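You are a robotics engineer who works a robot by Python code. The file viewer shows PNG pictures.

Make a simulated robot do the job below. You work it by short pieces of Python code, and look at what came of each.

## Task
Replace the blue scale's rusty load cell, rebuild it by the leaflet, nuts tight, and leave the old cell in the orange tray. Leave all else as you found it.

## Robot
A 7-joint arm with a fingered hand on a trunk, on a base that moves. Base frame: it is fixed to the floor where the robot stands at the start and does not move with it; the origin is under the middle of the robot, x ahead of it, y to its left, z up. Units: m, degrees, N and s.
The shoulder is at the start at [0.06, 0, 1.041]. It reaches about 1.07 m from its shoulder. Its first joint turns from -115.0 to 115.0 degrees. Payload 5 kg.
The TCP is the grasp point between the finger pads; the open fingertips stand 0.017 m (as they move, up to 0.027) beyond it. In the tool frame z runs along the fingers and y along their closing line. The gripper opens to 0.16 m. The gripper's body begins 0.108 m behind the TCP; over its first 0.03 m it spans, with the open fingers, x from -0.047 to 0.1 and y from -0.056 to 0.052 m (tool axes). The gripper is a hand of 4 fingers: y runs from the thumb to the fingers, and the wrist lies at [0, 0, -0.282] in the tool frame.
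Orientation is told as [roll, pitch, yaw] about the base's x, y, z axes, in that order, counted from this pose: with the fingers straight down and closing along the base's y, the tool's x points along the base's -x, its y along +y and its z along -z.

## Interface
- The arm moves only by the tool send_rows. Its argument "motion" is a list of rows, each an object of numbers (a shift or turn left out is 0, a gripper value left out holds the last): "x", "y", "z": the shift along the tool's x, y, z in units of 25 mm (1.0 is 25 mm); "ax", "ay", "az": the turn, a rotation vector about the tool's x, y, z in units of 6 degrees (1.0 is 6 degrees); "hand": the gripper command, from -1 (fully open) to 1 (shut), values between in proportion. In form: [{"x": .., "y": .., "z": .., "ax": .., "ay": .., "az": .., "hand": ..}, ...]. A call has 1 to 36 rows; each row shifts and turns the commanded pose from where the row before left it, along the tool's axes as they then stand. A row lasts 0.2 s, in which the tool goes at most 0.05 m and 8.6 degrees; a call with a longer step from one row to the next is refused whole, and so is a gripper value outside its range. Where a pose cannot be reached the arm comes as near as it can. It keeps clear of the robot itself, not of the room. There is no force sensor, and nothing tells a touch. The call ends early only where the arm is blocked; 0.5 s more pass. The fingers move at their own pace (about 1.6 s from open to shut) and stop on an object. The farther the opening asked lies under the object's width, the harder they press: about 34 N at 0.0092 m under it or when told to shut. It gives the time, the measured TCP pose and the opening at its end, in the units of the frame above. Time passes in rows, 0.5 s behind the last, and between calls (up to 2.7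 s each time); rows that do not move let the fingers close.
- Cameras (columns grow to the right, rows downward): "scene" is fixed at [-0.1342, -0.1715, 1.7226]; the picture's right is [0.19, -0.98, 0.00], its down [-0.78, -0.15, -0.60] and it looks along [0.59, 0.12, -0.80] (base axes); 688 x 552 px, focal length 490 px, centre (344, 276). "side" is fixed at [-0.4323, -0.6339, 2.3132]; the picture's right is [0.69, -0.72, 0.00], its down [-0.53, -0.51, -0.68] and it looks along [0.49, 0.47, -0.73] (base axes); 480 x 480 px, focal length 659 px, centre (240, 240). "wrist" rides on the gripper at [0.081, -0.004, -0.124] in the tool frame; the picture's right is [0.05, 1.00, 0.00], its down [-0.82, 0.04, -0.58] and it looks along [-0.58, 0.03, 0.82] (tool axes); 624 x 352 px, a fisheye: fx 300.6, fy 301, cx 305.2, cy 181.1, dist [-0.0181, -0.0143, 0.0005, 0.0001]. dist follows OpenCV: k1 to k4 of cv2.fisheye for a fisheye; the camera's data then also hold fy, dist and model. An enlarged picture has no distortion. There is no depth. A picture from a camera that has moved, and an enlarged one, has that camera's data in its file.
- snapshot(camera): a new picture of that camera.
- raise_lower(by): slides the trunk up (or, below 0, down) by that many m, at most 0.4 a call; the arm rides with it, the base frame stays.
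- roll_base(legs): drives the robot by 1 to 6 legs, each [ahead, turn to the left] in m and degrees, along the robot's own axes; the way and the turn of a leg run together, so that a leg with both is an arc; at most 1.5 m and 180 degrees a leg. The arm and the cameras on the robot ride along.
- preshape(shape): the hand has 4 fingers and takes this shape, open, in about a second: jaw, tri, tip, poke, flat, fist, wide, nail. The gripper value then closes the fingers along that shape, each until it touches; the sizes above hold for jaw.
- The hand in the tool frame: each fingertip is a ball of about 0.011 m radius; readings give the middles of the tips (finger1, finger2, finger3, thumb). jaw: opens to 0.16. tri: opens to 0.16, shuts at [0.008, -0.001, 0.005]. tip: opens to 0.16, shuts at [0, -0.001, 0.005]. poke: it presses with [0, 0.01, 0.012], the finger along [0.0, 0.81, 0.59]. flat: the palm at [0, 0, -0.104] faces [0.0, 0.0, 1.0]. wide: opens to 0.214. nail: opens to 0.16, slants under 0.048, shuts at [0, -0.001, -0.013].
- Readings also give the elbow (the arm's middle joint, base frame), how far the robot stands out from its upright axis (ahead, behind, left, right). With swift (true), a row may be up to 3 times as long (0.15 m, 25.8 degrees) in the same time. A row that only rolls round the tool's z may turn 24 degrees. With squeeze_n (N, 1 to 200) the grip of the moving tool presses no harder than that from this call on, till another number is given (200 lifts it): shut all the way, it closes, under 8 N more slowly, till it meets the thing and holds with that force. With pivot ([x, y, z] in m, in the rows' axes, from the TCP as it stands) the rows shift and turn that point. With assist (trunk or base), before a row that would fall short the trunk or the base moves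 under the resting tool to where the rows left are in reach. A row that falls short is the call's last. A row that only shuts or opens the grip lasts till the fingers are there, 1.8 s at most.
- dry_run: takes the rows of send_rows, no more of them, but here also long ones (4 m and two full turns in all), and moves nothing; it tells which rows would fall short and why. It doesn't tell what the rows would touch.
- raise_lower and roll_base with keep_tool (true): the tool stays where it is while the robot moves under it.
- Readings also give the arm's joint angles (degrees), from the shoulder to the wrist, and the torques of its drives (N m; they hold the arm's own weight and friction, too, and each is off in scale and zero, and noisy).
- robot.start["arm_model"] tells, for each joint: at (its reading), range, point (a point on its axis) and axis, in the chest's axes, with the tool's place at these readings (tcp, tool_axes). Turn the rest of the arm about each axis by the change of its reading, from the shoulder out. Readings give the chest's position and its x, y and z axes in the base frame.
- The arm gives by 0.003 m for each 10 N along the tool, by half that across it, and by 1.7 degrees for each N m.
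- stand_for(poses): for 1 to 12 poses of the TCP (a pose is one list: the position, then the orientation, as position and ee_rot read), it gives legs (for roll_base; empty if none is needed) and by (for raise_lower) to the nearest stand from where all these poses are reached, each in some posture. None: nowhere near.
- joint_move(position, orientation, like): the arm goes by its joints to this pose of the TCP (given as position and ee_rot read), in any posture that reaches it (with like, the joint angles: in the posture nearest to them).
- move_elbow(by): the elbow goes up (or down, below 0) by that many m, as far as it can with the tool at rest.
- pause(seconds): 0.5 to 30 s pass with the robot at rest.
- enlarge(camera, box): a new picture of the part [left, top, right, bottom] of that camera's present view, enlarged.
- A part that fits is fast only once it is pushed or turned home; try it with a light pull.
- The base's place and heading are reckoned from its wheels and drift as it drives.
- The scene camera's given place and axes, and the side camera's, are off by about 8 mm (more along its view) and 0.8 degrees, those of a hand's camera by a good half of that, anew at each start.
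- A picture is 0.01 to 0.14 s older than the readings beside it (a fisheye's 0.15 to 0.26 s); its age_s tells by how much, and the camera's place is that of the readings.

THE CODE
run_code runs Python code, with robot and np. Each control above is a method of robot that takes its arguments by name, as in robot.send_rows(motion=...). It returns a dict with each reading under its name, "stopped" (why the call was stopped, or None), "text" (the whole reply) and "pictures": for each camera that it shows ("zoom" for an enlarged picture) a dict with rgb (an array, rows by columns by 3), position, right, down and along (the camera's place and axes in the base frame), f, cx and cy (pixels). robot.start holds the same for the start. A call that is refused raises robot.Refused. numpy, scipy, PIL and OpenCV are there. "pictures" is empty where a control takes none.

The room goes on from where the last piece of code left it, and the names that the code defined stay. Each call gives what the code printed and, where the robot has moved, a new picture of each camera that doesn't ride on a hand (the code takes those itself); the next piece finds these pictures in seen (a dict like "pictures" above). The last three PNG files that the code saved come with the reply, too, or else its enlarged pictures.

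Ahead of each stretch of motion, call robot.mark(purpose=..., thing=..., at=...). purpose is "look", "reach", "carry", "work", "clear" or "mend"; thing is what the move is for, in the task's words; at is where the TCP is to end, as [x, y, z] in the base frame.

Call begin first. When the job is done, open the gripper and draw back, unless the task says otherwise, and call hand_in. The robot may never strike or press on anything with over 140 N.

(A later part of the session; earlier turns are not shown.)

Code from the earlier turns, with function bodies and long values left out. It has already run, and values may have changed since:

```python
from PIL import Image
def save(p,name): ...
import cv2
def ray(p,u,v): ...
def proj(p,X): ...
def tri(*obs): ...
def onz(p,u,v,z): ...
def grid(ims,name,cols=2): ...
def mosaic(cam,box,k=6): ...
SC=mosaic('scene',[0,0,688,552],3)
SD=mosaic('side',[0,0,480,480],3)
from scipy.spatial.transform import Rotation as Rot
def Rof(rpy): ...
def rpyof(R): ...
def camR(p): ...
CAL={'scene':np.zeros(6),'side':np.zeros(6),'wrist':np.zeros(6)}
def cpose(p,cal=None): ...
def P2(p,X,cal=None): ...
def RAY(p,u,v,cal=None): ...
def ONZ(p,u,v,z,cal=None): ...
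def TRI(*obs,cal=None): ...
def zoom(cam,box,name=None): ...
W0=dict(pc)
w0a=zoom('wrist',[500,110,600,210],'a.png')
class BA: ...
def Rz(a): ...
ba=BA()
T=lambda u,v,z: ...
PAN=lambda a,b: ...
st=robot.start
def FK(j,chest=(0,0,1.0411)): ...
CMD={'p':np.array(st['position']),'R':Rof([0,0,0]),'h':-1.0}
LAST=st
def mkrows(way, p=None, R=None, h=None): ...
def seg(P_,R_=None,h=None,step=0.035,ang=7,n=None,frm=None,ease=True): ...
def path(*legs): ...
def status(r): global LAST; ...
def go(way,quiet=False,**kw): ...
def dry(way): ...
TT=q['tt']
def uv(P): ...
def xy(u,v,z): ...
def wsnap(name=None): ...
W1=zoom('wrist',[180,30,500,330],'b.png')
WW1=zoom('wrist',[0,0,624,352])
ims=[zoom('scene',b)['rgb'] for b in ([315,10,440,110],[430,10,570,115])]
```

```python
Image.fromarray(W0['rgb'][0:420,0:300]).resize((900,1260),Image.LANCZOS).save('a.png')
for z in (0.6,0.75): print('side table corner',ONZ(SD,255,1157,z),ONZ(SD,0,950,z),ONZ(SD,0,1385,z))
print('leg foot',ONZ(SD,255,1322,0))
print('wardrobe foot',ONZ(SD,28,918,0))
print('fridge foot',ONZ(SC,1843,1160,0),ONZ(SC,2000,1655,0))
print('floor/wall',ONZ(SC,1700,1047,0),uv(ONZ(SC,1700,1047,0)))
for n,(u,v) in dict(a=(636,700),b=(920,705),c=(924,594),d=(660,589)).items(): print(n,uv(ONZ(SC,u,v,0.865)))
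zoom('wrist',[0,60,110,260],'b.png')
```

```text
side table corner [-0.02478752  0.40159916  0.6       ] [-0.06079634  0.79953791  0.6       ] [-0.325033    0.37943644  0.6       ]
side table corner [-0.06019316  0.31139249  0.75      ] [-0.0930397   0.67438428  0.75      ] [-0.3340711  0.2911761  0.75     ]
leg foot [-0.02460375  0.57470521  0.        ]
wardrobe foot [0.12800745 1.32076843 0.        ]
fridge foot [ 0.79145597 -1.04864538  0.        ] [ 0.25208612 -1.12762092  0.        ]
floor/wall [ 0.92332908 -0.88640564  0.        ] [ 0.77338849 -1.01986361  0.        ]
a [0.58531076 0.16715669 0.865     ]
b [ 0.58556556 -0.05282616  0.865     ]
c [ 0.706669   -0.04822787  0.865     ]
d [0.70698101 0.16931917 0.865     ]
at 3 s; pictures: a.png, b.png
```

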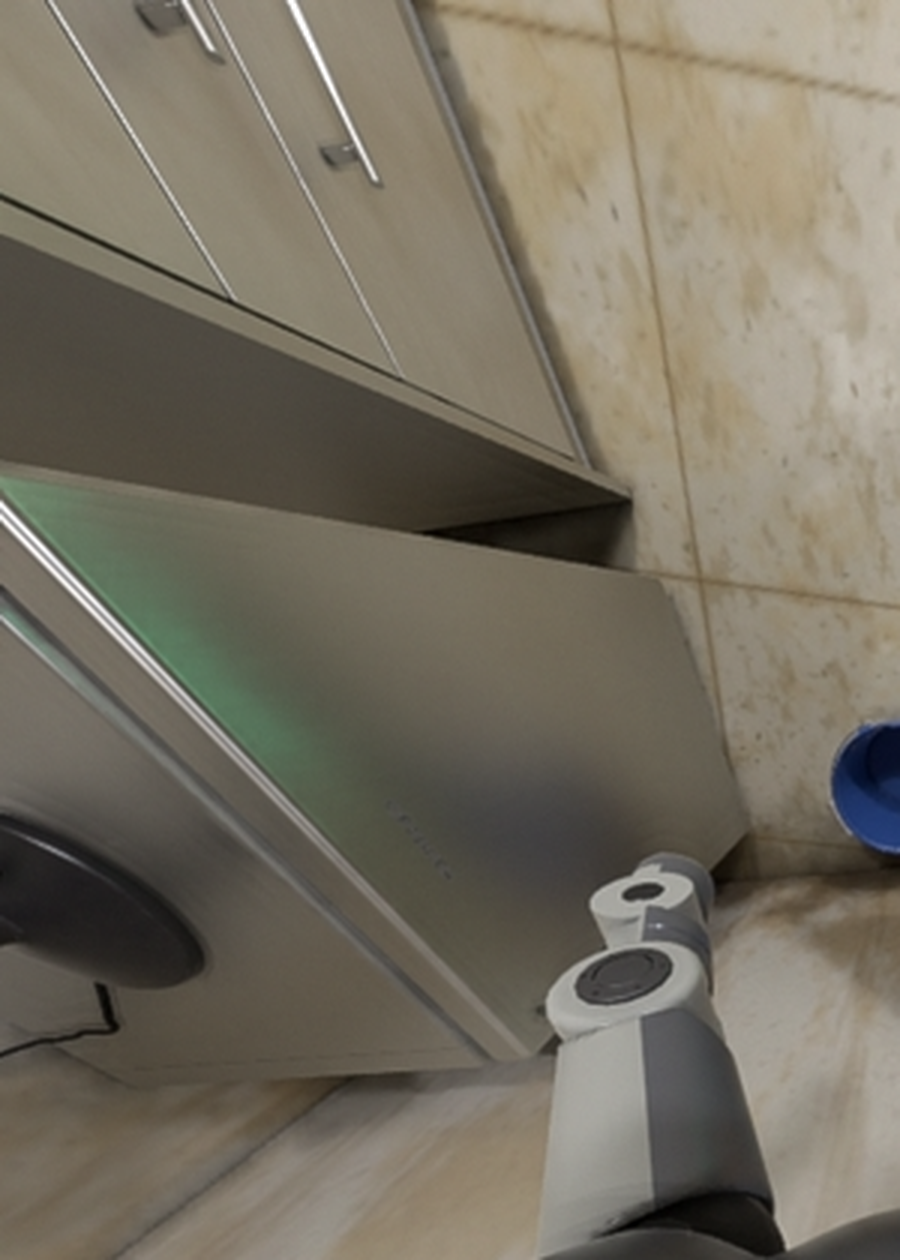

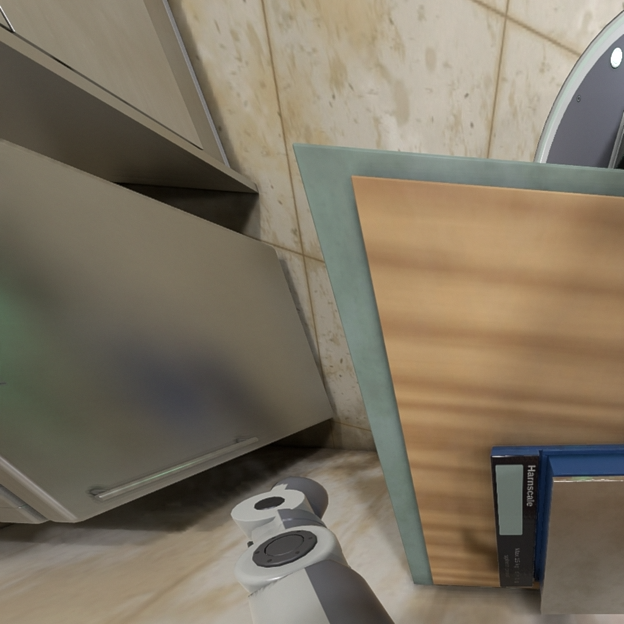

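```python
def ortho(p,z,ur=(0.05,0.85),vr=(-0.55,0.72),s=600):
    vs=np.arange(vr[1],vr[0],-1/s);us=np.arange(ur[1],ur[0],-1/s)
    V,U=np.meshgrid(vs,us);X=np.stack([U,V,np.full_like(U,z)],-1)@Rz(TT).T
    m=P2(p,X).astype(np.float32)-0.5
    o,R=cpose(p); m[((X-o)@R)[...,2]<0]=-10
    return cv2.remap(p['rgb'],m[...,0],m[...,1],cv2.INTER_LINEAR)
SC1=mosaic('scene',[0,0,688,552],3); SD1=mosaic('side',[0,0,480,480],3)
ims=[ortho(p,0.83) for p in (SC,SC1,SD,SD1,W0,WW1)]
grid(ims,'a.png')
```

```text
at 3 s; pictures: a.png
```

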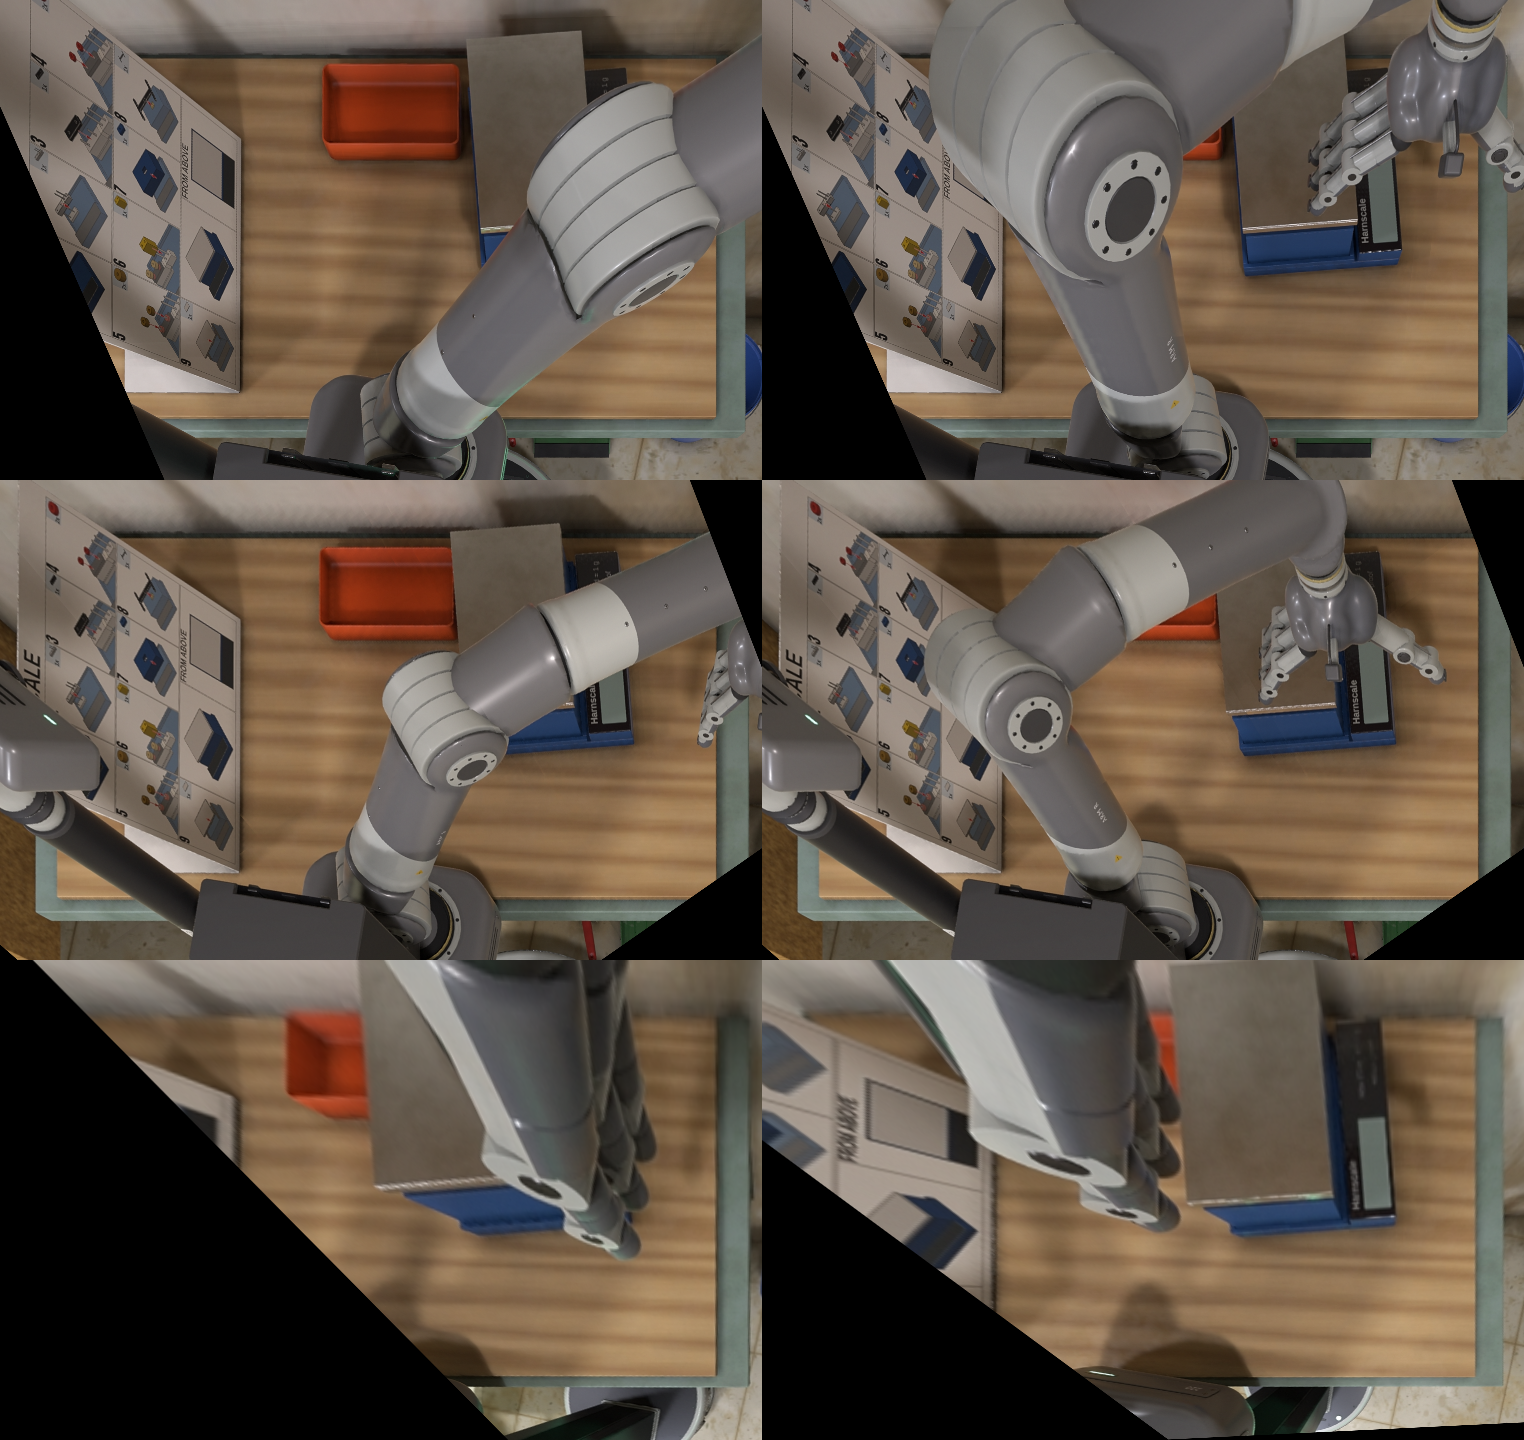

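```python
w1a=zoom('wrist',[275,85,385,195]);w1b=zoom('wrist',[425,85,525,185]);w1c=zoom('wrist',[280,225,380,325]);w1d=zoom('wrist',[390,225,490,325])
grid([p['rgb'] for p in (w1a,w1b,w1c,w1d)],'a.png')
s1a=zoom('scene',[305,225,445,337],'b.png'); d1a=zoom('side',[285,285,405,405],'c.png')
w1e=zoom('wrist',[160,220,250,310]); save(w1e,'d.png')
```

```text
at 3 s; pictures: b.png, c.png, d.png
```

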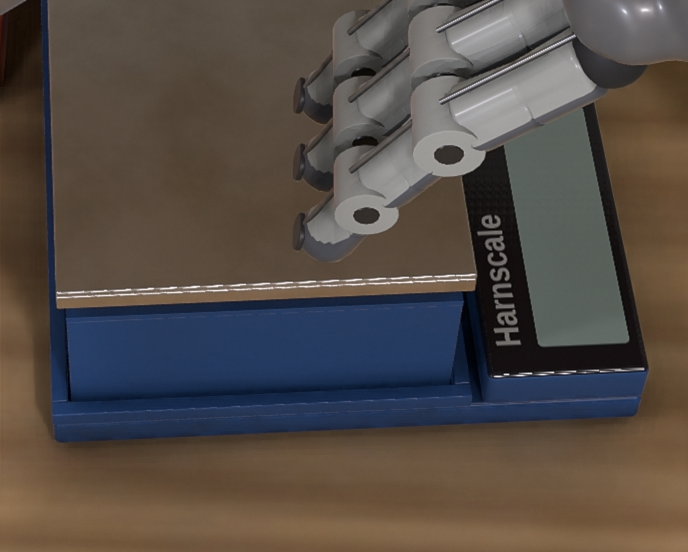

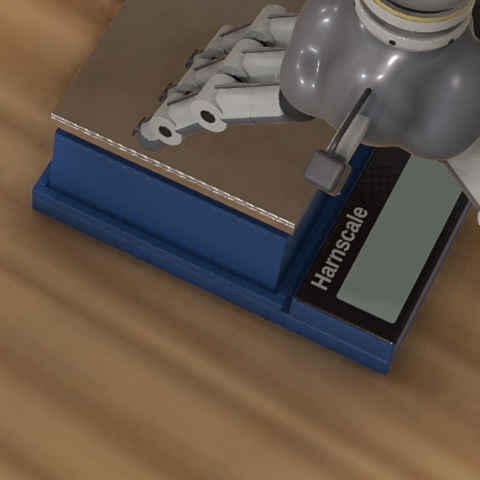

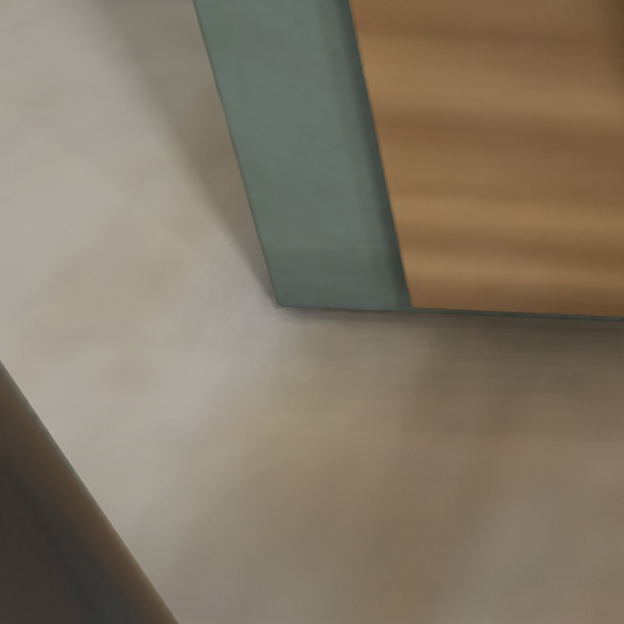

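View /workdir/runs/start0/a.png

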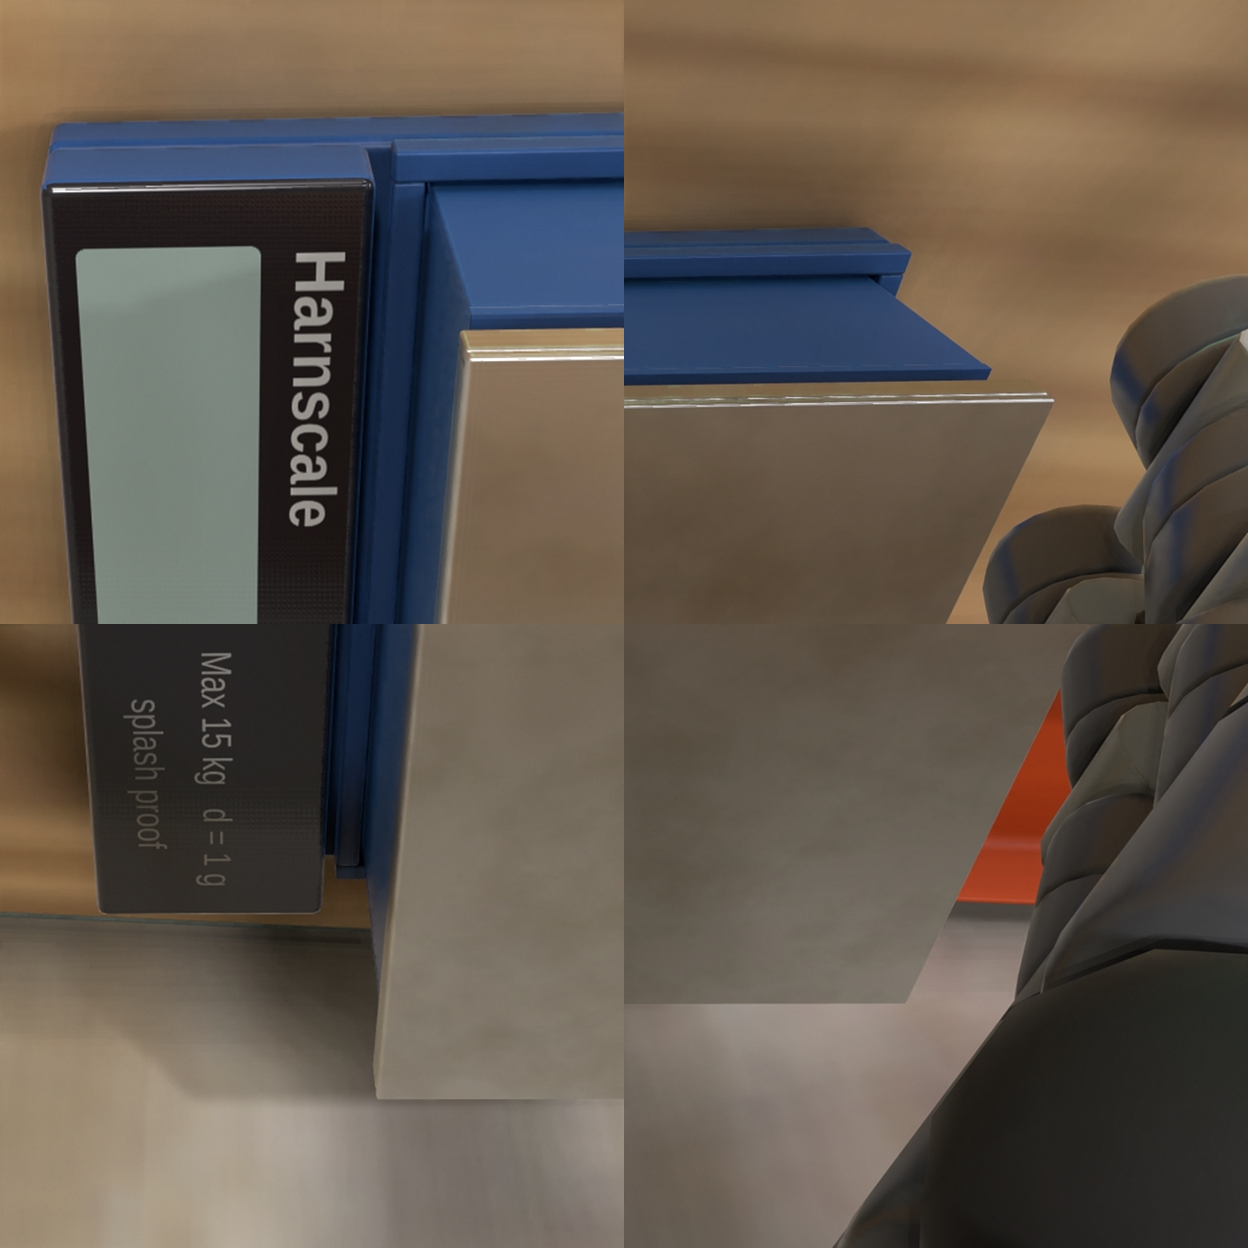

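```python
ba.add(bc=[0.558,-0.076],bth=0.236,bl=0.145,bw=0.09,zr=0.848,cl=0.137,cw=0.083,zc=0.92,zk=0.927,kv0=-0.095,kv1=-0.15,zd=0.86)
def B(a,b,z):
    def f(q):
        g=lambda e:(e(q) if callable(e) else (q[e] if isinstance(e,str) and e[0]!='-' else (-q[e[1:]] if isinstance(e,str) else e)))
        return np.r_[q['bc'],0]+Rz(q['bth'])@np.array([g(a),g(b),g(z)])
    return f
SK=lambda a,b:(lambda q:np.r_[PAN(a,b)(q)[:2],q['zk']])
for f,obs,tag in [
 (PAN(-1,-1),[(w1a,465,360),(s1a,476,274),(d1a,294,224)],'pan nr'),
 (PAN(-1,1),[(w1b,430,402),(s1a,56,292),(d1a,52,114)],'pan nl'),
 (PAN(1,-1),[(w1c,376,475)],'pan fr'),(PAN(1,1),[(w1d,282,379)],'pan fl'),
 (SK(-1,-1),[(w1a,461,331),(s1a,475,290)],'sk nr'),(SK(-1,1),[(w1b,405,379),(s1a,57,308)],'sk nl'),
 (B('-cl','-cw','zc'),[(w1a,470,315),(s1a,461,304)],'cov nr'),(B('-cl','cw','zc'),[(w1b,367,369),(s1a,66,319)],'cov nl'),
 (B('-bl','-bw','zr'),[(w1a,393,154),(s1a,470,396)],'rim nr'),(B('-bl','bw','zr'),[(w1b,287,253),(s1a,53,416)],'rim nl'),
 (B('-bl','bw','zt'),[(w1b,248,228),(s1a,55,443),(d1a,32,209)],'base nl'),(B('-bl','kv1','zt'),[(w1a,54,124),(s1a,639,415),(d1a,387,375)],'base nr'),
 (B('-bl','kv1','zd'),[(w1a,45,189),(s1a,649,369),(d1a,395,344)],'con nr'),(B('-bl','kv0','zd'),[(w1a,373,184),(s1a,489,376),(d1a,293,298)],'con nl'),
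 (B('bl','kv1','zd'),[(w1c,99,289)],'con fr'),(B('bl','kv0','zd'),[(w1c,322,289)],'con fl'),
 (T('ub','vr','zt'),[(w1e,412,307)],'wood fr')]:
    for p,u,v in obs: ba.pt(f,p,u,v,2,tag)
ba.pt(T('uf','vr','zt'),WW1,215,108,0.8,'wood nr')
ba.free('H1',[(w1a,297,253),(s1a,498,347),(d1a,311,285)],2)
ba.free('J1b',[(s1a,366,216),(d1a,165,131)],1.5);ba.free('J2b',[(s1a,449,154),(d1a,208,116)],1.5)
q=ba.solve()
for k in CAL: CAL[k]=q[k].copy()
print(np.degrees([q['tt'],q['pth'],q['bth']]),uv(q['pc']))
```

```text
scene [-0.0015  0.0068 -0.0168 -0.0115  0.0095  0.0024] +- [0.0023 0.0025 0.0036 0.0024 0.0022 0.0018]
side [-0.004  -0.0098 -0.0151 -0.0061 -0.0085 -0.0042] +- [0.004  0.0042 0.0044 0.0023 0.0024 0.0022]
wrist [-0.0021  0.003   0.0017  0.0057 -0.0013 -0.0176] +- [0.0017 0.0016 0.0044 0.0019 0.0016 0.0019]
tt 0.1661 +- 0.0021
zt 0.8239 +- 0.0044
uf 0.1508 +- 0.0028
ub 0.7547 +- 0.0044
vr -0.4753 +- 0.0017
vl 0.6384 +- 0.0042
us 0.5301 +- 0.0057
zs 1.2269 +- 0.005
zs2 1.246 +- 0.0049
usb 0.7789 +- 0.0071
vsr -0.5114 +- 0.0029
vsl 0.6682 +- 0.006
pc [ 0.5608 -0.0688  0.9293] +- [0.0036 0.0019 0.0042]
pth 0.2413 +- 0.0025
pl 0.1417 +- 0.0007
pw 0.0865 +- 0.0004
L1 [0.5347 0.5782 1.0876] +- [0.01   0.011  0.0103]
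L2 [0.5557 0.4252] +- [0.0042 0.0034]
L3 [0.1343 0.359 ] +- [0.0032 0.0029]
L4 [0.5145 0.5506 1.0578] +- [0.0107 0.0117 0.0117]
J1 [ 0.3245 -0.4283  1.0964] +- [0.0029 0.0016 0.0039]
J2 [ 0.3234 -0.4428  1.1358] +- [0.0029 0.0016 0.0038]
A1 [ 0.2289 -0.3815  1.4132] +- [0.0031 0.0016 0.0036]
A2 [ 0.2581 -0.4175  1.4075] +- [0.0031 0.0017 0.0035]
A3 [ 0.0805 -0.0951  1.2934] +- [0.0038 0.0023 0.0065]
bc [ 0.5607 -0.0681] +- [0.0037 0.0019]
bth 0.243 +- 0.0024
bl 0.1482 +- 0.0009
bw 0.092 +- 0.0004
zr 0.8471 +- 0.0044
cl 0.1403 +- 0.0011
cw 0.0833 +- 0.0004
zc 0.9086 +- 0.0043
zk 0.9187 +- 0.0043
kv0 -0.0979 +- 0.0005
kv1 -0.1679 +- 0.0007
zd 0.8626 +- 0.0044
H1 [ 0.4669 -0.2055  0.8456] +- [0.0046 0.0023 0.0081]
J1b [ 0.3419 -0.1446  1.0905] +- [0.0037 0.0017 0.0048]
J2b [ 0.3453 -0.1689  1.1252] +- [0.0036 0.0016 0.0046]
  res right side [4.4 2. ]
  res H1 wrist [7.8 2.4]
  res H1 scene [8.1 3.7]
  res H1 side [12.3  8. ]
cost 62.883447269257516 204
[ 9.51529239 13.82684163 13.92134139] [ 0.54316893 -0.15562146  0.92931379]
at 3 s; pictures: none, as the robot has not moved
```

```python
ba.obs=[o for o in ba.obs if o[5]!='H1']; del ba.par['H1']
q=ba.solve(show=False)
for k in CAL: CAL[k]=q[k].copy()
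print({k:np.round(q[k],4) for k in ['tt','zt','us','zs','pc','pth','pl','pw','wrist']})
def toolpose(r): return np.array(r['position']),Rof(r['ee_rot'])
def tipsw(r):
    p,R=toolpose(r); return p+np.array(r['fingertips'])@R.T
def drawball(im,p,C,rad=0.011,col=(255,0,0)):
    o,R=cpose(p); d=C-o;L=np.linalg.norm(d);d/=L
    a=np.cross(d,[0,0.1,1]);a/=np.linalg.norm(a);b=np.cross(d,a)
    t=np.linspace(0,2*np.pi,60); s=rad/L
    X=o+L*(np.sqrt(1-s*s)*d+s*(np.outer(np.cos(t),a)+np.outer(np.sin(t),b)))
    cv2.polylines(im,[np.int32((P2(p,X)-0.5)*8)],True,col,1,cv2.LINE_AA,3)
R1=LAST
w1f=zoom('wrist',[50,130,130,210]);w1g=zoom('wrist',[485,110,565,200])
ims=[]
for p in (w1f,w1g,s1a,d1a):
    im=p['rgb'].copy()
    for C in tipsw(R1): drawball(im,p,C)
    ims.append(im)
grid(ims,'a.png')
```

```text
cost 36.06414273196615 198
{'tt': np.float64(0.1657), 'zt': np.float64(0.8237), 'us': np.float64(0.5301), 'zs': np.float64(1.2272), 'pc': array([ 0.5614, -0.0686,  0.9289]), 'pth': np.float64(0.2412), 'pl': np.float64(0.1419), 'pw': np.float64(0.0867), 'wrist': array([-0.0023,  0.0031,  0.0016,  0.0057, -0.0017, -0.0176])}
at 3 s; pictures: a.png
```

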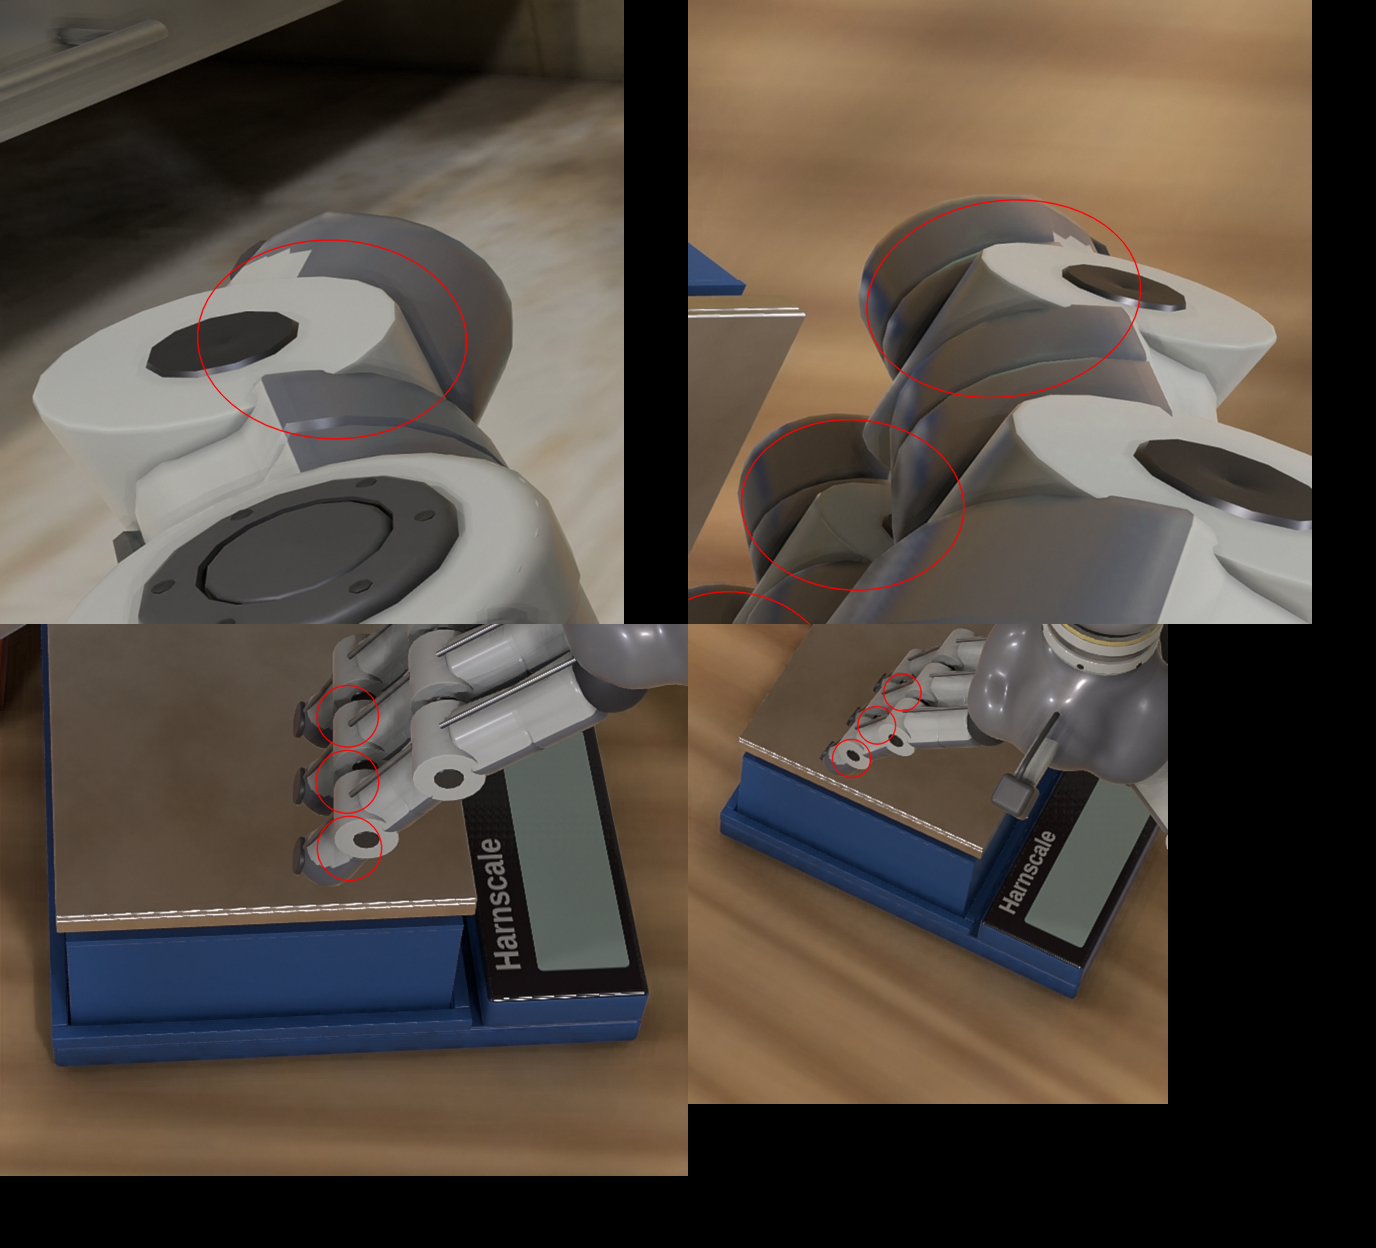

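```python
def res1(s,o,q):
    k,f,p,uv_,sig,tag=o
    if k=='p': return (P2(p,f(q),q)-uv_)
    oc,R=cpose(p,q)
    d=np.c_[(uv_[:,0]-p['cx'])/p['f'],(uv_[:,1]-p['cy'])/p['f'],np.ones(len(uv_))]
    if k=='b':
        C,rad=f(q); c=(C-oc)@R; d/=np.linalg.norm(d,axis=1)[:,None]
        return (np.linalg.norm(np.cross(d,c),axis=1)-rad)*1000
    a=(f[0](q)-oc)@R; b=(f[1](q)-oc)@R; n=np.cross(a,b)
    return d@n/np.hypot(n[0],n[1])*p['f']
BA.res1=res1
def ball(s,f,p,pts,sig=0.6,tag=''): s.obs.append(('b',f,p,np.array(pts,float).reshape(-1,2),sig,tag))
BA.ball=ball
CAMT=np.array([0.081,-0.004,-0.124])
p_,R_=toolpose(R1); print((np.array(w1a['position'])-p_)@R_, R_.T@camR(w1a))
p_,R_=toolpose(st); print((np.array(w0a['position'])-p_)@R_, R_.T@camR(w0a))
t1=tipsw(R1);t0=tipsw(st)
ba.add(rf=(0.011,0.0005),rt=(0.0125,0.001))
ba.ball(lambda q:(t1[3],q['rt']),w1f,[[329,212],[400,219],[460,245],[500,283],[513,320],[502,370]],tag='thumb')
ba.ball(lambda q:(t1[0],q['rf']),w1g,[[172,298],[180,255],[215,220],[270,199],[320,195],[185,345]],tag='f1')
ba.ball(lambda q:(t1[1],q['rf']),w1g,[[51,495],[60,455],[100,424],[150,414],[58,530]],tag='f2')
wa=dict(w0a);
ba.pt(lambda q:t1[0],s1a,333,232,4,'tip1 s');ba.pt(lambda q:t1[1],s1a,331,165,5,'tip1 s');ba.pt(lambda q:t1[0],d1a,152,133,3,'tip1 d')
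q=ba.solve(show=False,thr=1.5)
for k in CAL: CAL[k]=q[k].copy()
print({k:np.round(q[k],4) for k in ['tt','zt','us','zs','pc','pth','pl','pw','wrist','scene','side','rf','rt']})
```

```text
[ 0.08259617 -0.0018772  -0.12245603] [[ 4.94301920e-02 -8.14428559e-01 -5.78154632e-01]
 [ 9.98777577e-01  4.03586144e-02  2.85400449e-02]
 [ 8.96922315e-05 -5.78858622e-01  8.15427917e-01]]
[ 0.0816149  -0.00361477 -0.12305162] [[ 5.12711981e-02 -8.14265717e-01 -5.78223664e-01]
 [ 9.98684754e-01  4.18983263e-02  2.95515285e-02]
 [ 1.63807257e-04 -5.78978300e-01  8.15342935e-01]]
  res front side [0.7 4.9]
  res right side [3.3 1.4]
  res base nr scene [-3.5  2.2]
  res tip1 s scene [10.1 -3.5]
  res tip1 s scene [10.1 -3. ]
  res tip1 d side [8.6 2.3]
cost 48.19053822690316 223
{'tt': np.float64(0.1656), 'zt': np.float64(0.8273), 'us': np.float64(0.5285), 'zs': np.float64(1.2304), 'pc': array([ 0.5608, -0.0705,  0.9324]), 'pth': np.float64(0.2413), 'pl': np.float64(0.1416), 'pw': np.float64(0.0864), 'wrist': array([-0.0034,  0.0044, -0.001 ,  0.0054, -0.002 , -0.0176]), 'scene': array([ 0.0014,  0.0063, -0.0177, -0.0103,  0.0084,  0.0027]), 'side': array([-0.0013, -0.0076, -0.0144, -0.0043, -0.009 , -0.0044]), 'rf': np.float64(0.011), 'rt': np.float64(0.0128)}
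at 3 s; pictures: none, as the robot has not moved
```

```python
r=robot.snapshot(camera='wrist'); print(r['text']); print([k for k in r])
print(w1a['position'],r['pictures']['wrist']['position'],w1a['right'],w1a['down'],w1a['along'])
print(R1['text'])
```

```text
taken
['stopped', 'text', 'taken', 'pictures']
[ 0.3172 -0.2645  1.1847] [ 0.3172 -0.2645  1.1847] [-0.2034  0.9791 -0.    ] [0.7994 0.166  0.5774] [ 0.5654  0.1174 -0.8164]
clock: 3.0
position: [0.3983, -0.2499, 1.0621]
ee_rot: [0.0, 0.1, 8.9]
gripper_width: 0.2138
shape: wide
fingertips: [[0.0302, 0.1173, -0.0114], [0.0001, 0.1177, -0.0103], [-0.0296, 0.1173, -0.0108], [0.0003, -0.1185, -0.0159]]
joint angles: [70.1, -1.1, 33.4, 109.2, -24.2, 85.2, -160.3]
joint torques: [-0.08, -8.33, 0.52, -11.92, -0.13, 0.24, -0.34]
elbow: [0.0885, -0.0148, 1.4289]
joints allow a turn about the tool's z of: [330.0, -10.0]
trunk travel left (down, up): [-0.65, 0.34]
robot x, y, heading: [-0.0005, 0.0034, 0.0]
stands out: [0.463, 0.302, 0.345, 0.384]
chest position: [-0.0009, -0.0, 1.0411]
chest axes: [[1.0, 0.0, 0.0], [0.0, 1.0, 0.0002], [0.0, -0.0002, 1.0]]
at 3 s; pictures: none, as the robot has not moved
```

```python
MNOM_t=np.array([0.081,-0.004,-0.124])
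al=np.array([-0.5766,0.0285,0.8165]);al/=np.linalg.norm(al);ri=np.array([0.0493,0.9988,0]);ri-=al*(ri@al);ri/=np.linalg.norm(ri)
MNOM_R=np.array([ri,np.cross(al,ri),al]).T
STOPS=[]
def stop():
    p=wsnap(); Rc=camR(p)@MNOM_R.T; pc_=np.array(p['position'])-Rc@MNOM_t
    pr,Rr=toolpose(LAST)
    s=dict(cmd=(CMD['p'].copy(),CMD['R'].copy()),rd=(pr,Rr),cam=(pc_,Rc),tips=np.array(LAST['fingertips']),fish=p,r=LAST)
    STOPS.append(s)
    f=lambda a:(np.round((a[0]-s['cmd'][0])*1000,1),np.round(Rot.from_matrix(a[1]@s['cmd'][1].T).as_rotvec(degrees=True),2))
    print('stop',len(STOPS)-1,'read-cmd',*f(s['rd']),'cam-cmd',*f(s['cam']),'tips',LAST['fingertips'])
    return s
stop()
def SB(a,b,z): return np.r_[q['bc'],0]+Rz(q['bth'])@np.array([a,b,z])
YAW=np.degrees(q['bth'])
tgt=SB(-0.055,0,0.972); print(tgt,uv(tgt))
robot.mark(purpose='reach',thing='pan of the blue scale',at=list(SB(-0.055,0,0.926)))
Rp=Rof([0,-7,YAW])
go(path(dict(P_=SB(-0.085,-0.05,1.005),R_=Rof([0,-5,12.5])),dict(P_=tgt,R_=Rp,h=-0.87,step=0.025)))
s=stop(); save(s['fish'],'a.png')
```

```text
stop 0 read-cmd [-1.7  0.1  2.1] [-0.02  0.1  -0.1 ] cam-cmd [-3.4  2.   0.7] [-0.   -0.01 -0.09] tips [[0.0302, 0.1173, -0.0114], [0.0001, 0.1177, -0.0103], [-0.0296, 0.1173, -0.0108], [0.0003, -0.1185, -0.0159]]
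[ 0.50721161 -0.0831809   0.972     ] [ 0.48796913 -0.1614584   0.972     ]
t 5.0 pos [0.5067, -0.0817, 0.9737] rot [0.1, -6.9, 13.7] err mm [-0.5  1.5  1.7] deg [ 0.1  0.1 -0.2] w 0.1993 stopped None
   j [58.2, 6.2, 48.4, 117.1, -18.9, 61.5, -129.2] tq [-0.21, -8.5, 1.77, -10.75, -0.04, -0.05, -0.3] elbow [0.1203, -0.0421, 1.4244] chest 1.0407
stop 1 read-cmd [-0.5  1.5  1.7] [ 0.07  0.12 -0.18] cam-cmd [-0.2  1.4  2.1] [-0.05  0.11 -0.16] tips [[0.0305, 0.1112, -0.008], [0.0002, 0.1109, -0.0079], [-0.0299, 0.111, -0.0078], [-0.0002, -0.1129, -0.0087]]
at 5 s; pictures: scene, side, a.png
```

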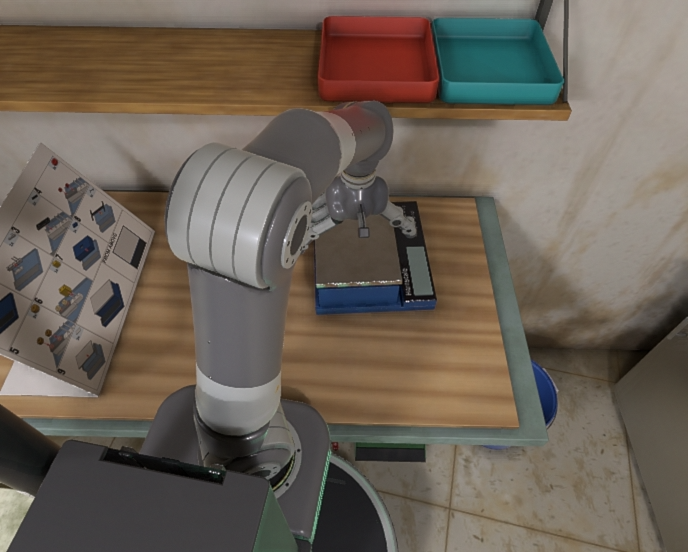

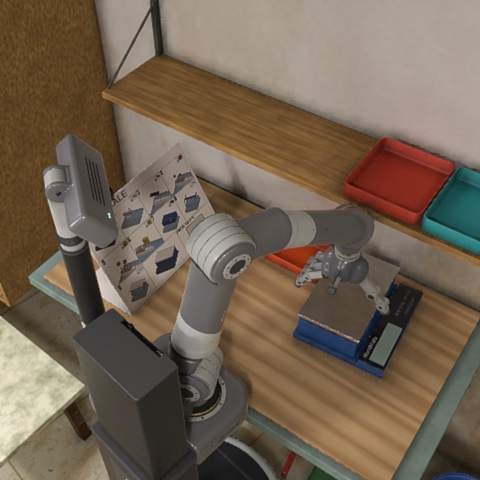

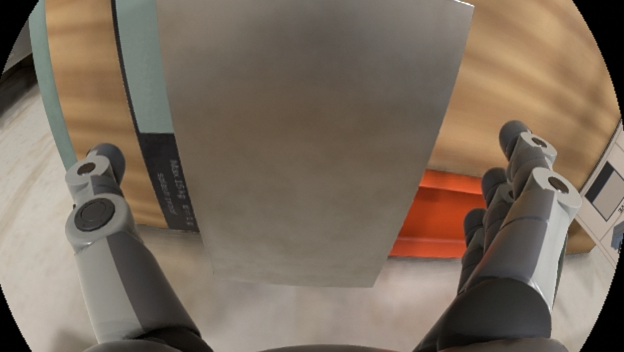

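```python
def overlay(p,pts=(),lines=(),balls=(),col=(255,0,0)):
    im=p['rgb'].copy()
    for a,b in lines:
        X=np.linspace(a,b,12); o,R=cpose(p); X=X[((X-o)@R)[:,2]>0.01]
        if len(X)>1: cv2.polylines(im,[np.int32(np.clip(P2(p,X)-0.5,-2e4,2e4)*8)],False,col,1,cv2.LINE_AA,3)
    for X in pts:
        u,v=P2(p,X)
        if abs(u)<1e4 and abs(v)<1e4: cv2.drawMarker(im,(int(u),int(v)),(0,255,0),cv2.MARKER_CROSS,9,1)
    for C,rad in balls: drawball(im,p,C,rad,col)
    return im
def stips(s,which='cam'):
    p,R=s[which]; return p+s['tips']@R.T
def sballs(s): return list(zip(stips(s),[0.011,0.011,0.011,0.0128]))
def poly(P): return [(P[i],P[(i+1)%len(P)]) for i in range(len(P))]
w2=[zoom('wrist',b) for b in ([420,0,500,70],[130,0,210,70],[170,230,260,320],[330,230,420,320],[60,125,140,205],[480,110,560,195])]
L=poly([PAN(a,b)(q) for a,b in ((1,1),(1,-1),(-1,-1),(-1,1))])
grid([overlay(p,lines=L,balls=sballs(s)) for p in w2],'a.png',3)
s2a=zoom('scene',[295,150,445,270]); d2a=zoom('side',[285,195,405,325])
grid([overlay(p,balls=sballs(s)) for p in (s2a,d2a)],'b.png')
```

```text
at 5 s; pictures: a.png, b.png
```

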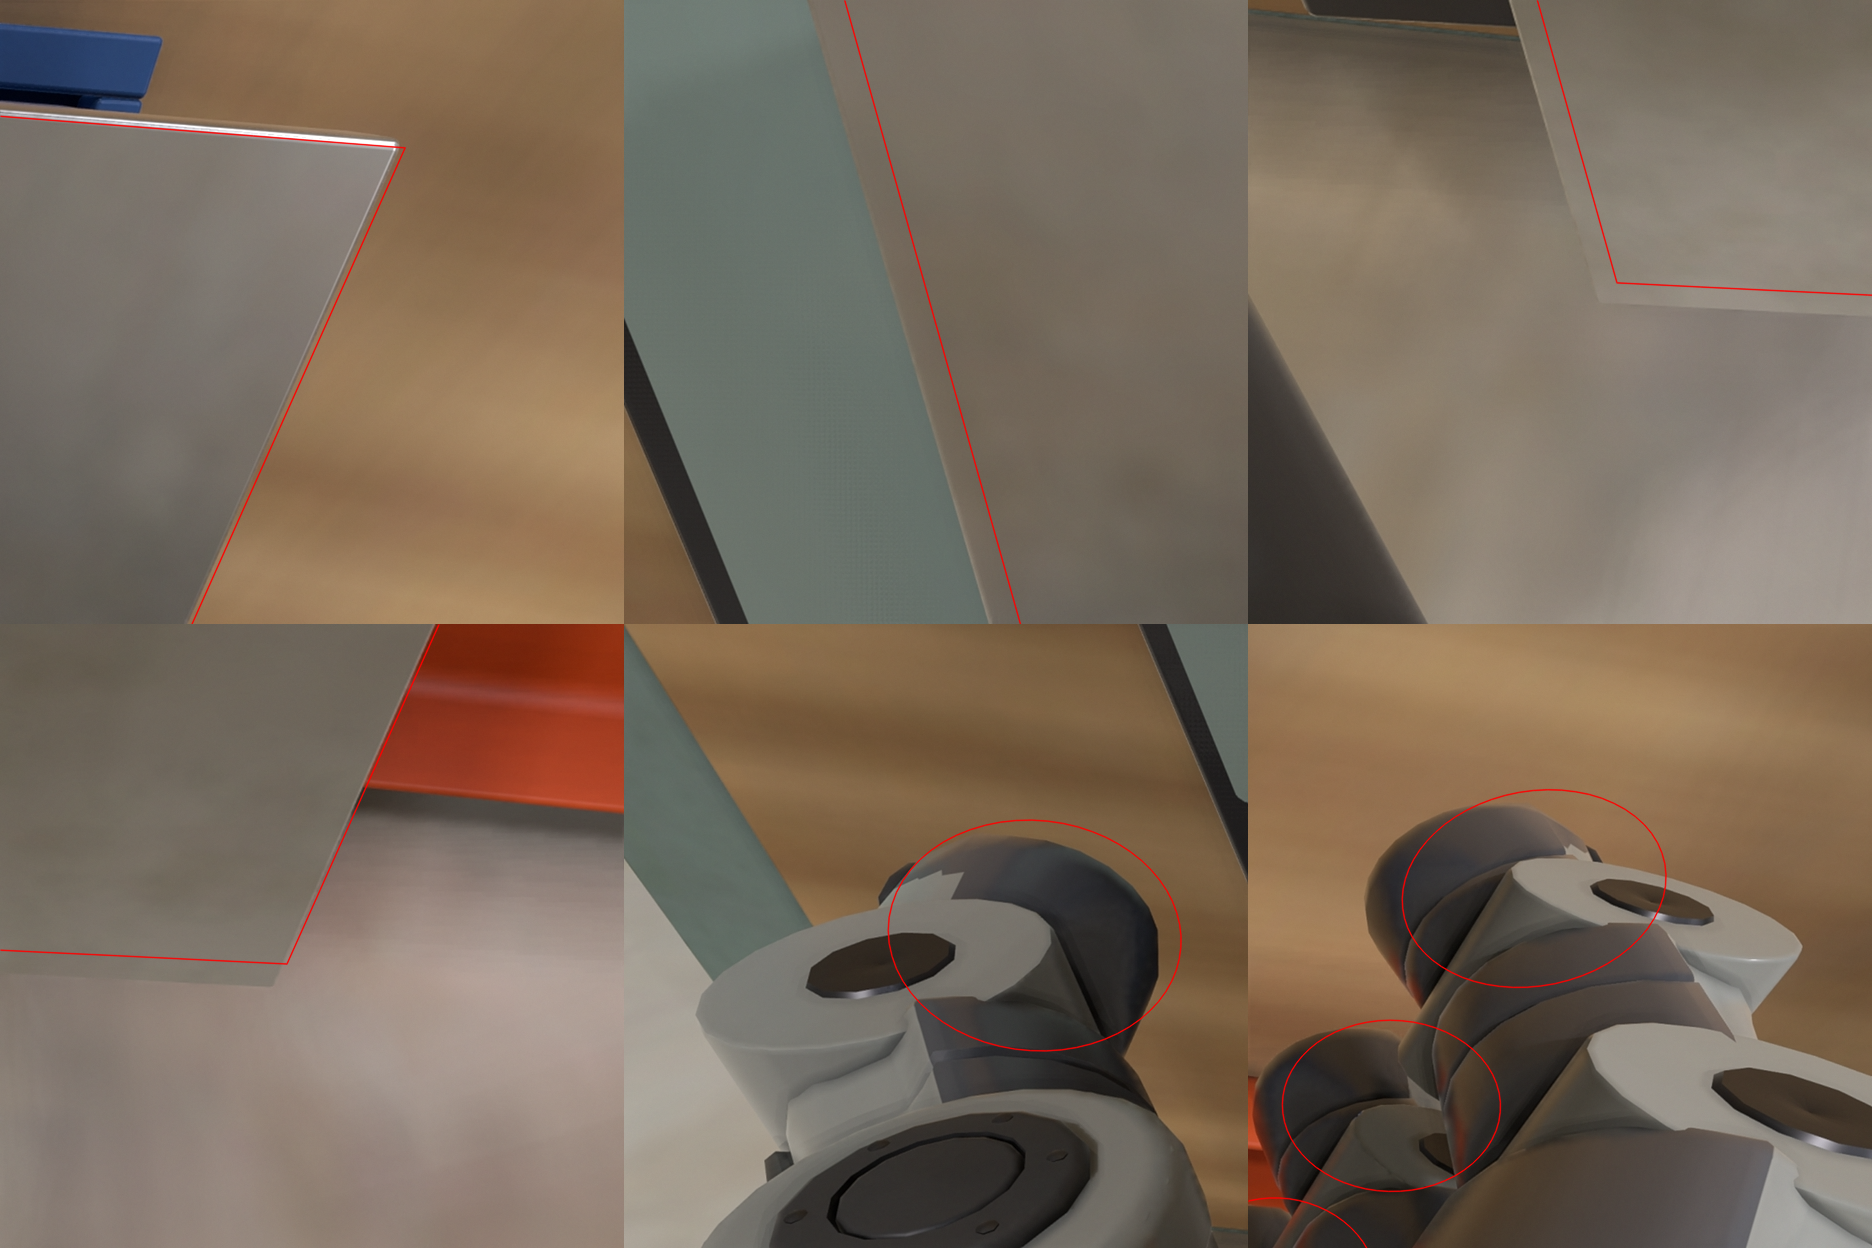

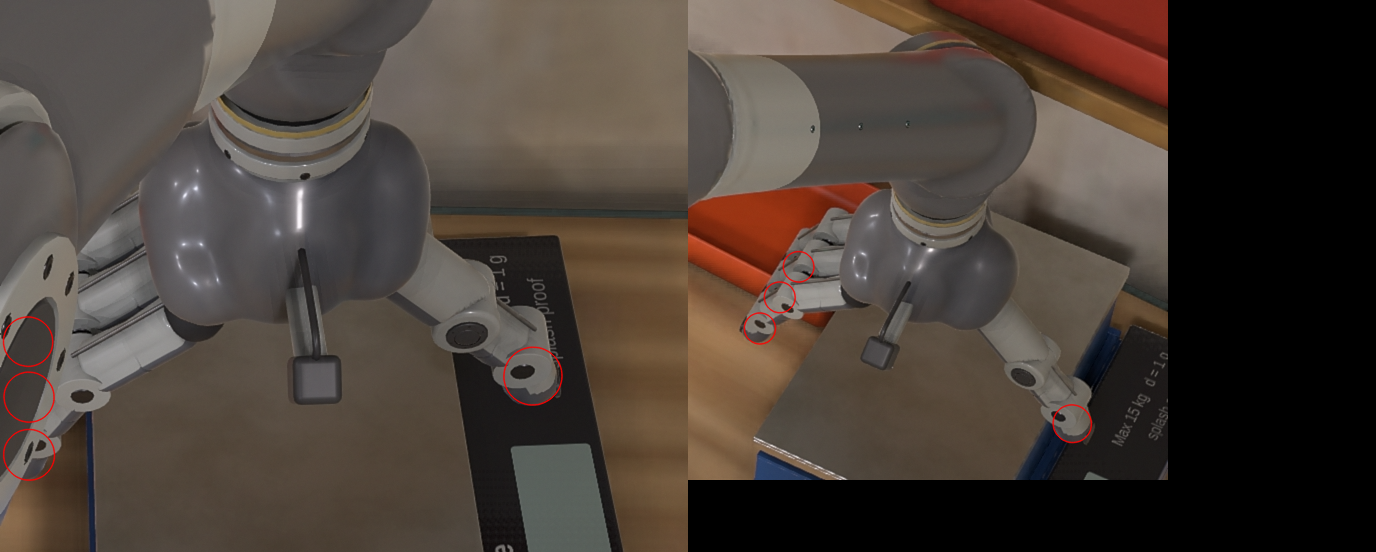

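```python
def cpose(p,cal=None):
    cal=cal or CAL
    c=cal[p['cam']]; R=camR(p); o=np.array(p['position'])
    o,R=o+R@c[:3], R@Rot.from_rotvec(c[3:]).as_matrix()
    k=p.get('stop')
    if k is not None and k in cal:
        d=cal[k]; dR=Rot.from_rotvec(d[3:]).as_matrix(); t=SP[k]['cam'][0]
        o=t+d[:3]+dR@(o-t); R=dR@R
    return o,R
def spose(k,cal=None):
    cal=cal or CAL; p,R=SP[k]['cam']
    if k in cal: d=cal[k]; return p+d[:3],Rot.from_rotvec(d[3:]).as_matrix()@R
    return p,R
def TIP(k,i): 
    def f(q): p,R=spose(k,q); return p+R@SP[k]['tips'][i]
    return f
def TB(k,i): return lambda q:(TIP(k,i)(q),q['rt'] if i==3 else q['rf'])
Rc=camR(w0a)@MNOM_R.T
SP={'s_':dict(cam=(np.array(w0a['position'])-Rc@MNOM_t,Rc),rd=toolpose(st),tips=np.array(st['fingertips'])),'s0':STOPS[0],'s1':STOPS[1]}
def addstop(b,k,sp=0.0007,sr=0.0012):
    s=SP[k]; m=np.r_[(s['rd'][0]-s['cam'][0])/2,Rot.from_matrix(s['rd'][1]@s['cam'][1].T).as_rotvec()/2]
    b.add(**{k:(m,[sp]*3+[sr]*3)})
for k in SP: addstop(ba,k)
for o in ba.obs:
    p=o[2]
    if p['cam']=='wrist': p['stop']='s_' if abs(p['position'][0]-0.283)<1e-3 else 's0'
for p in w2: p['stop']='s1'
ba.obs=[o for o in ba.obs if o[5] not in('thumb','f1','f2','tip1 s','tip1 d','tip0','tip1')]
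ba.ball(TB('s0',3),w1f,[[329,212],[400,219],[460,245],[500,283],[513,320],[502,370]],tag='thumb')
ba.ball(TB('s0',0),w1g,[[172,298],[180,255],[215,220],[270,199],[320,195],[185,345]],tag='f1')
ba.ball(TB('s0',1),w1g,[[51,495],[60,455],[100,424],[150,414],[58,530]],tag='f2')
ba.pt(TIP('s0',0),s1a,333,232,4,'tip1 s');ba.pt(TIP('s0',1),s1a,331,165,5,'tip1 s');ba.pt(TIP('s0',0),d1a,152,133,3,'tip1 d')
ba.pt(TIP('s_',0),SC,1648,917,5,'tip0');ba.pt(TIP('s_',0),SD,1275,1200,4,'tip0')
ba.ball(TB('s1',3),w2[4],[[385,213],[440,222],[490,250],[528,292],[534,345]],tag='thumb2')
ba.ball(TB('s1',0),w2[5],[[117,278],[130,237],[170,203],[225,184],[275,183],[125,315]],tag='f1b')
ba.ball(TB('s1',1),w2[5],[[6,480],[20,440],[60,413],[110,404]],tag='f2b')
ba.pt(TIP('s1',3),s2a,530,376,4,'tip2');ba.pt(TIP('s1',3),d2a,383,424,3,'tip2');ba.pt(TIP('s1',0),d2a,68,327,3,'tip2')
ba.pt(PAN(-1,1),w2[0],399,146,2,'pan nl2');ba.pt(B('-bl','bw','zr'),w2[0],162,37,2,'rim nl2')
ba.ln(PAN(1,1),PAN(-1,1),w2[0],[[188,620]],2,'pan l2');ba.ln(PAN(1,-1),PAN(-1,-1),w2[1],[[183,2],[366,620]],2,'pan r2')
ba.pt(PAN(1,-1),w2[2],352,301,2,'pan fr2');ba.pt(PAN(1,1),w2[3],273,362,2,'pan fl2')
ba.pt(B('bl','kv1','zd'),s2a,559,235,2,'con fr2')
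def solve(show=False,thr=2):
    global q
    q=ba.solve(show=show,thr=thr)
    for k in q:
        if k in('scene','side','wrist') or k in SP: CAL[k]=q[k].copy()
solve()
def show(*ks): 
    for k in ks: print(k,np.round(q[k],4),'+-',np.round(ba.sd[k],4))
show('tt','zt','us','zs','pc','pth','pl','pw','zk','zc','bc','bth','wrist','scene','side','rf','rt','s_','s0','s1')
```

```text
res tip1 d side [6.4 2.6]
  res f1b wrist [ 1.2  1.5  1.   0.3 -0.3  0.8]
  res f2b wrist [0.8 1.3 1.  0.5]
cost 66.5990822118156 273
tt 0.1648 +- 0.002
zt 0.8319 +- 0.0013
us 0.5257 +- 0.0044
zs 1.23 +- 0.0035
pc [ 0.5575 -0.0719  0.9354] +- [0.0009 0.0008 0.0011]
pth 0.2394 +- 0.002
pl 0.1405 +- 0.0005
pw 0.0853 +- 0.0003
zk 0.9249 +- 0.0012
zc 0.9156 +- 0.0013
bc [ 0.556  -0.0719] +- [0.0011 0.0009]
bth 0.2422 +- 0.0021
wrist [-0.0004  0.003  -0.0017  0.0058 -0.0041 -0.0182] +- [0.0006 0.0004 0.0005 0.0015 0.0018 0.0016]
scene [ 0.0015  0.0065 -0.012  -0.0105  0.0094  0.0031] +- [0.002  0.002  0.0024 0.002  0.0019 0.0016]
side [-0.0013 -0.0064 -0.002  -0.0047 -0.0082 -0.0038] +- [0.0038 0.0035 0.0045 0.002  0.0022 0.0019]
rf 0.0109 +- 0.0003
rt 0.0124 +- 0.0004
s_ [ 0.0004  0.0003  0.0012  0.0016  0.0001 -0.0006] +- [0.0006 0.0007 0.0007 0.0014 0.0012 0.001 ]
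s0 [ 0.0007 -0.0009  0.0008 -0.0018  0.0004 -0.0009] +- [0.0005 0.0005 0.0006 0.0014 0.0011 0.001 ]
s1 [-0.0001 -0.0007 -0.0014  0.0001  0.0013  0.0004] +- [0.0006 0.0007 0.0007 0.0013 0.0012 0.0011]
at 5 s; pictures: none, as the robot has not moved
```

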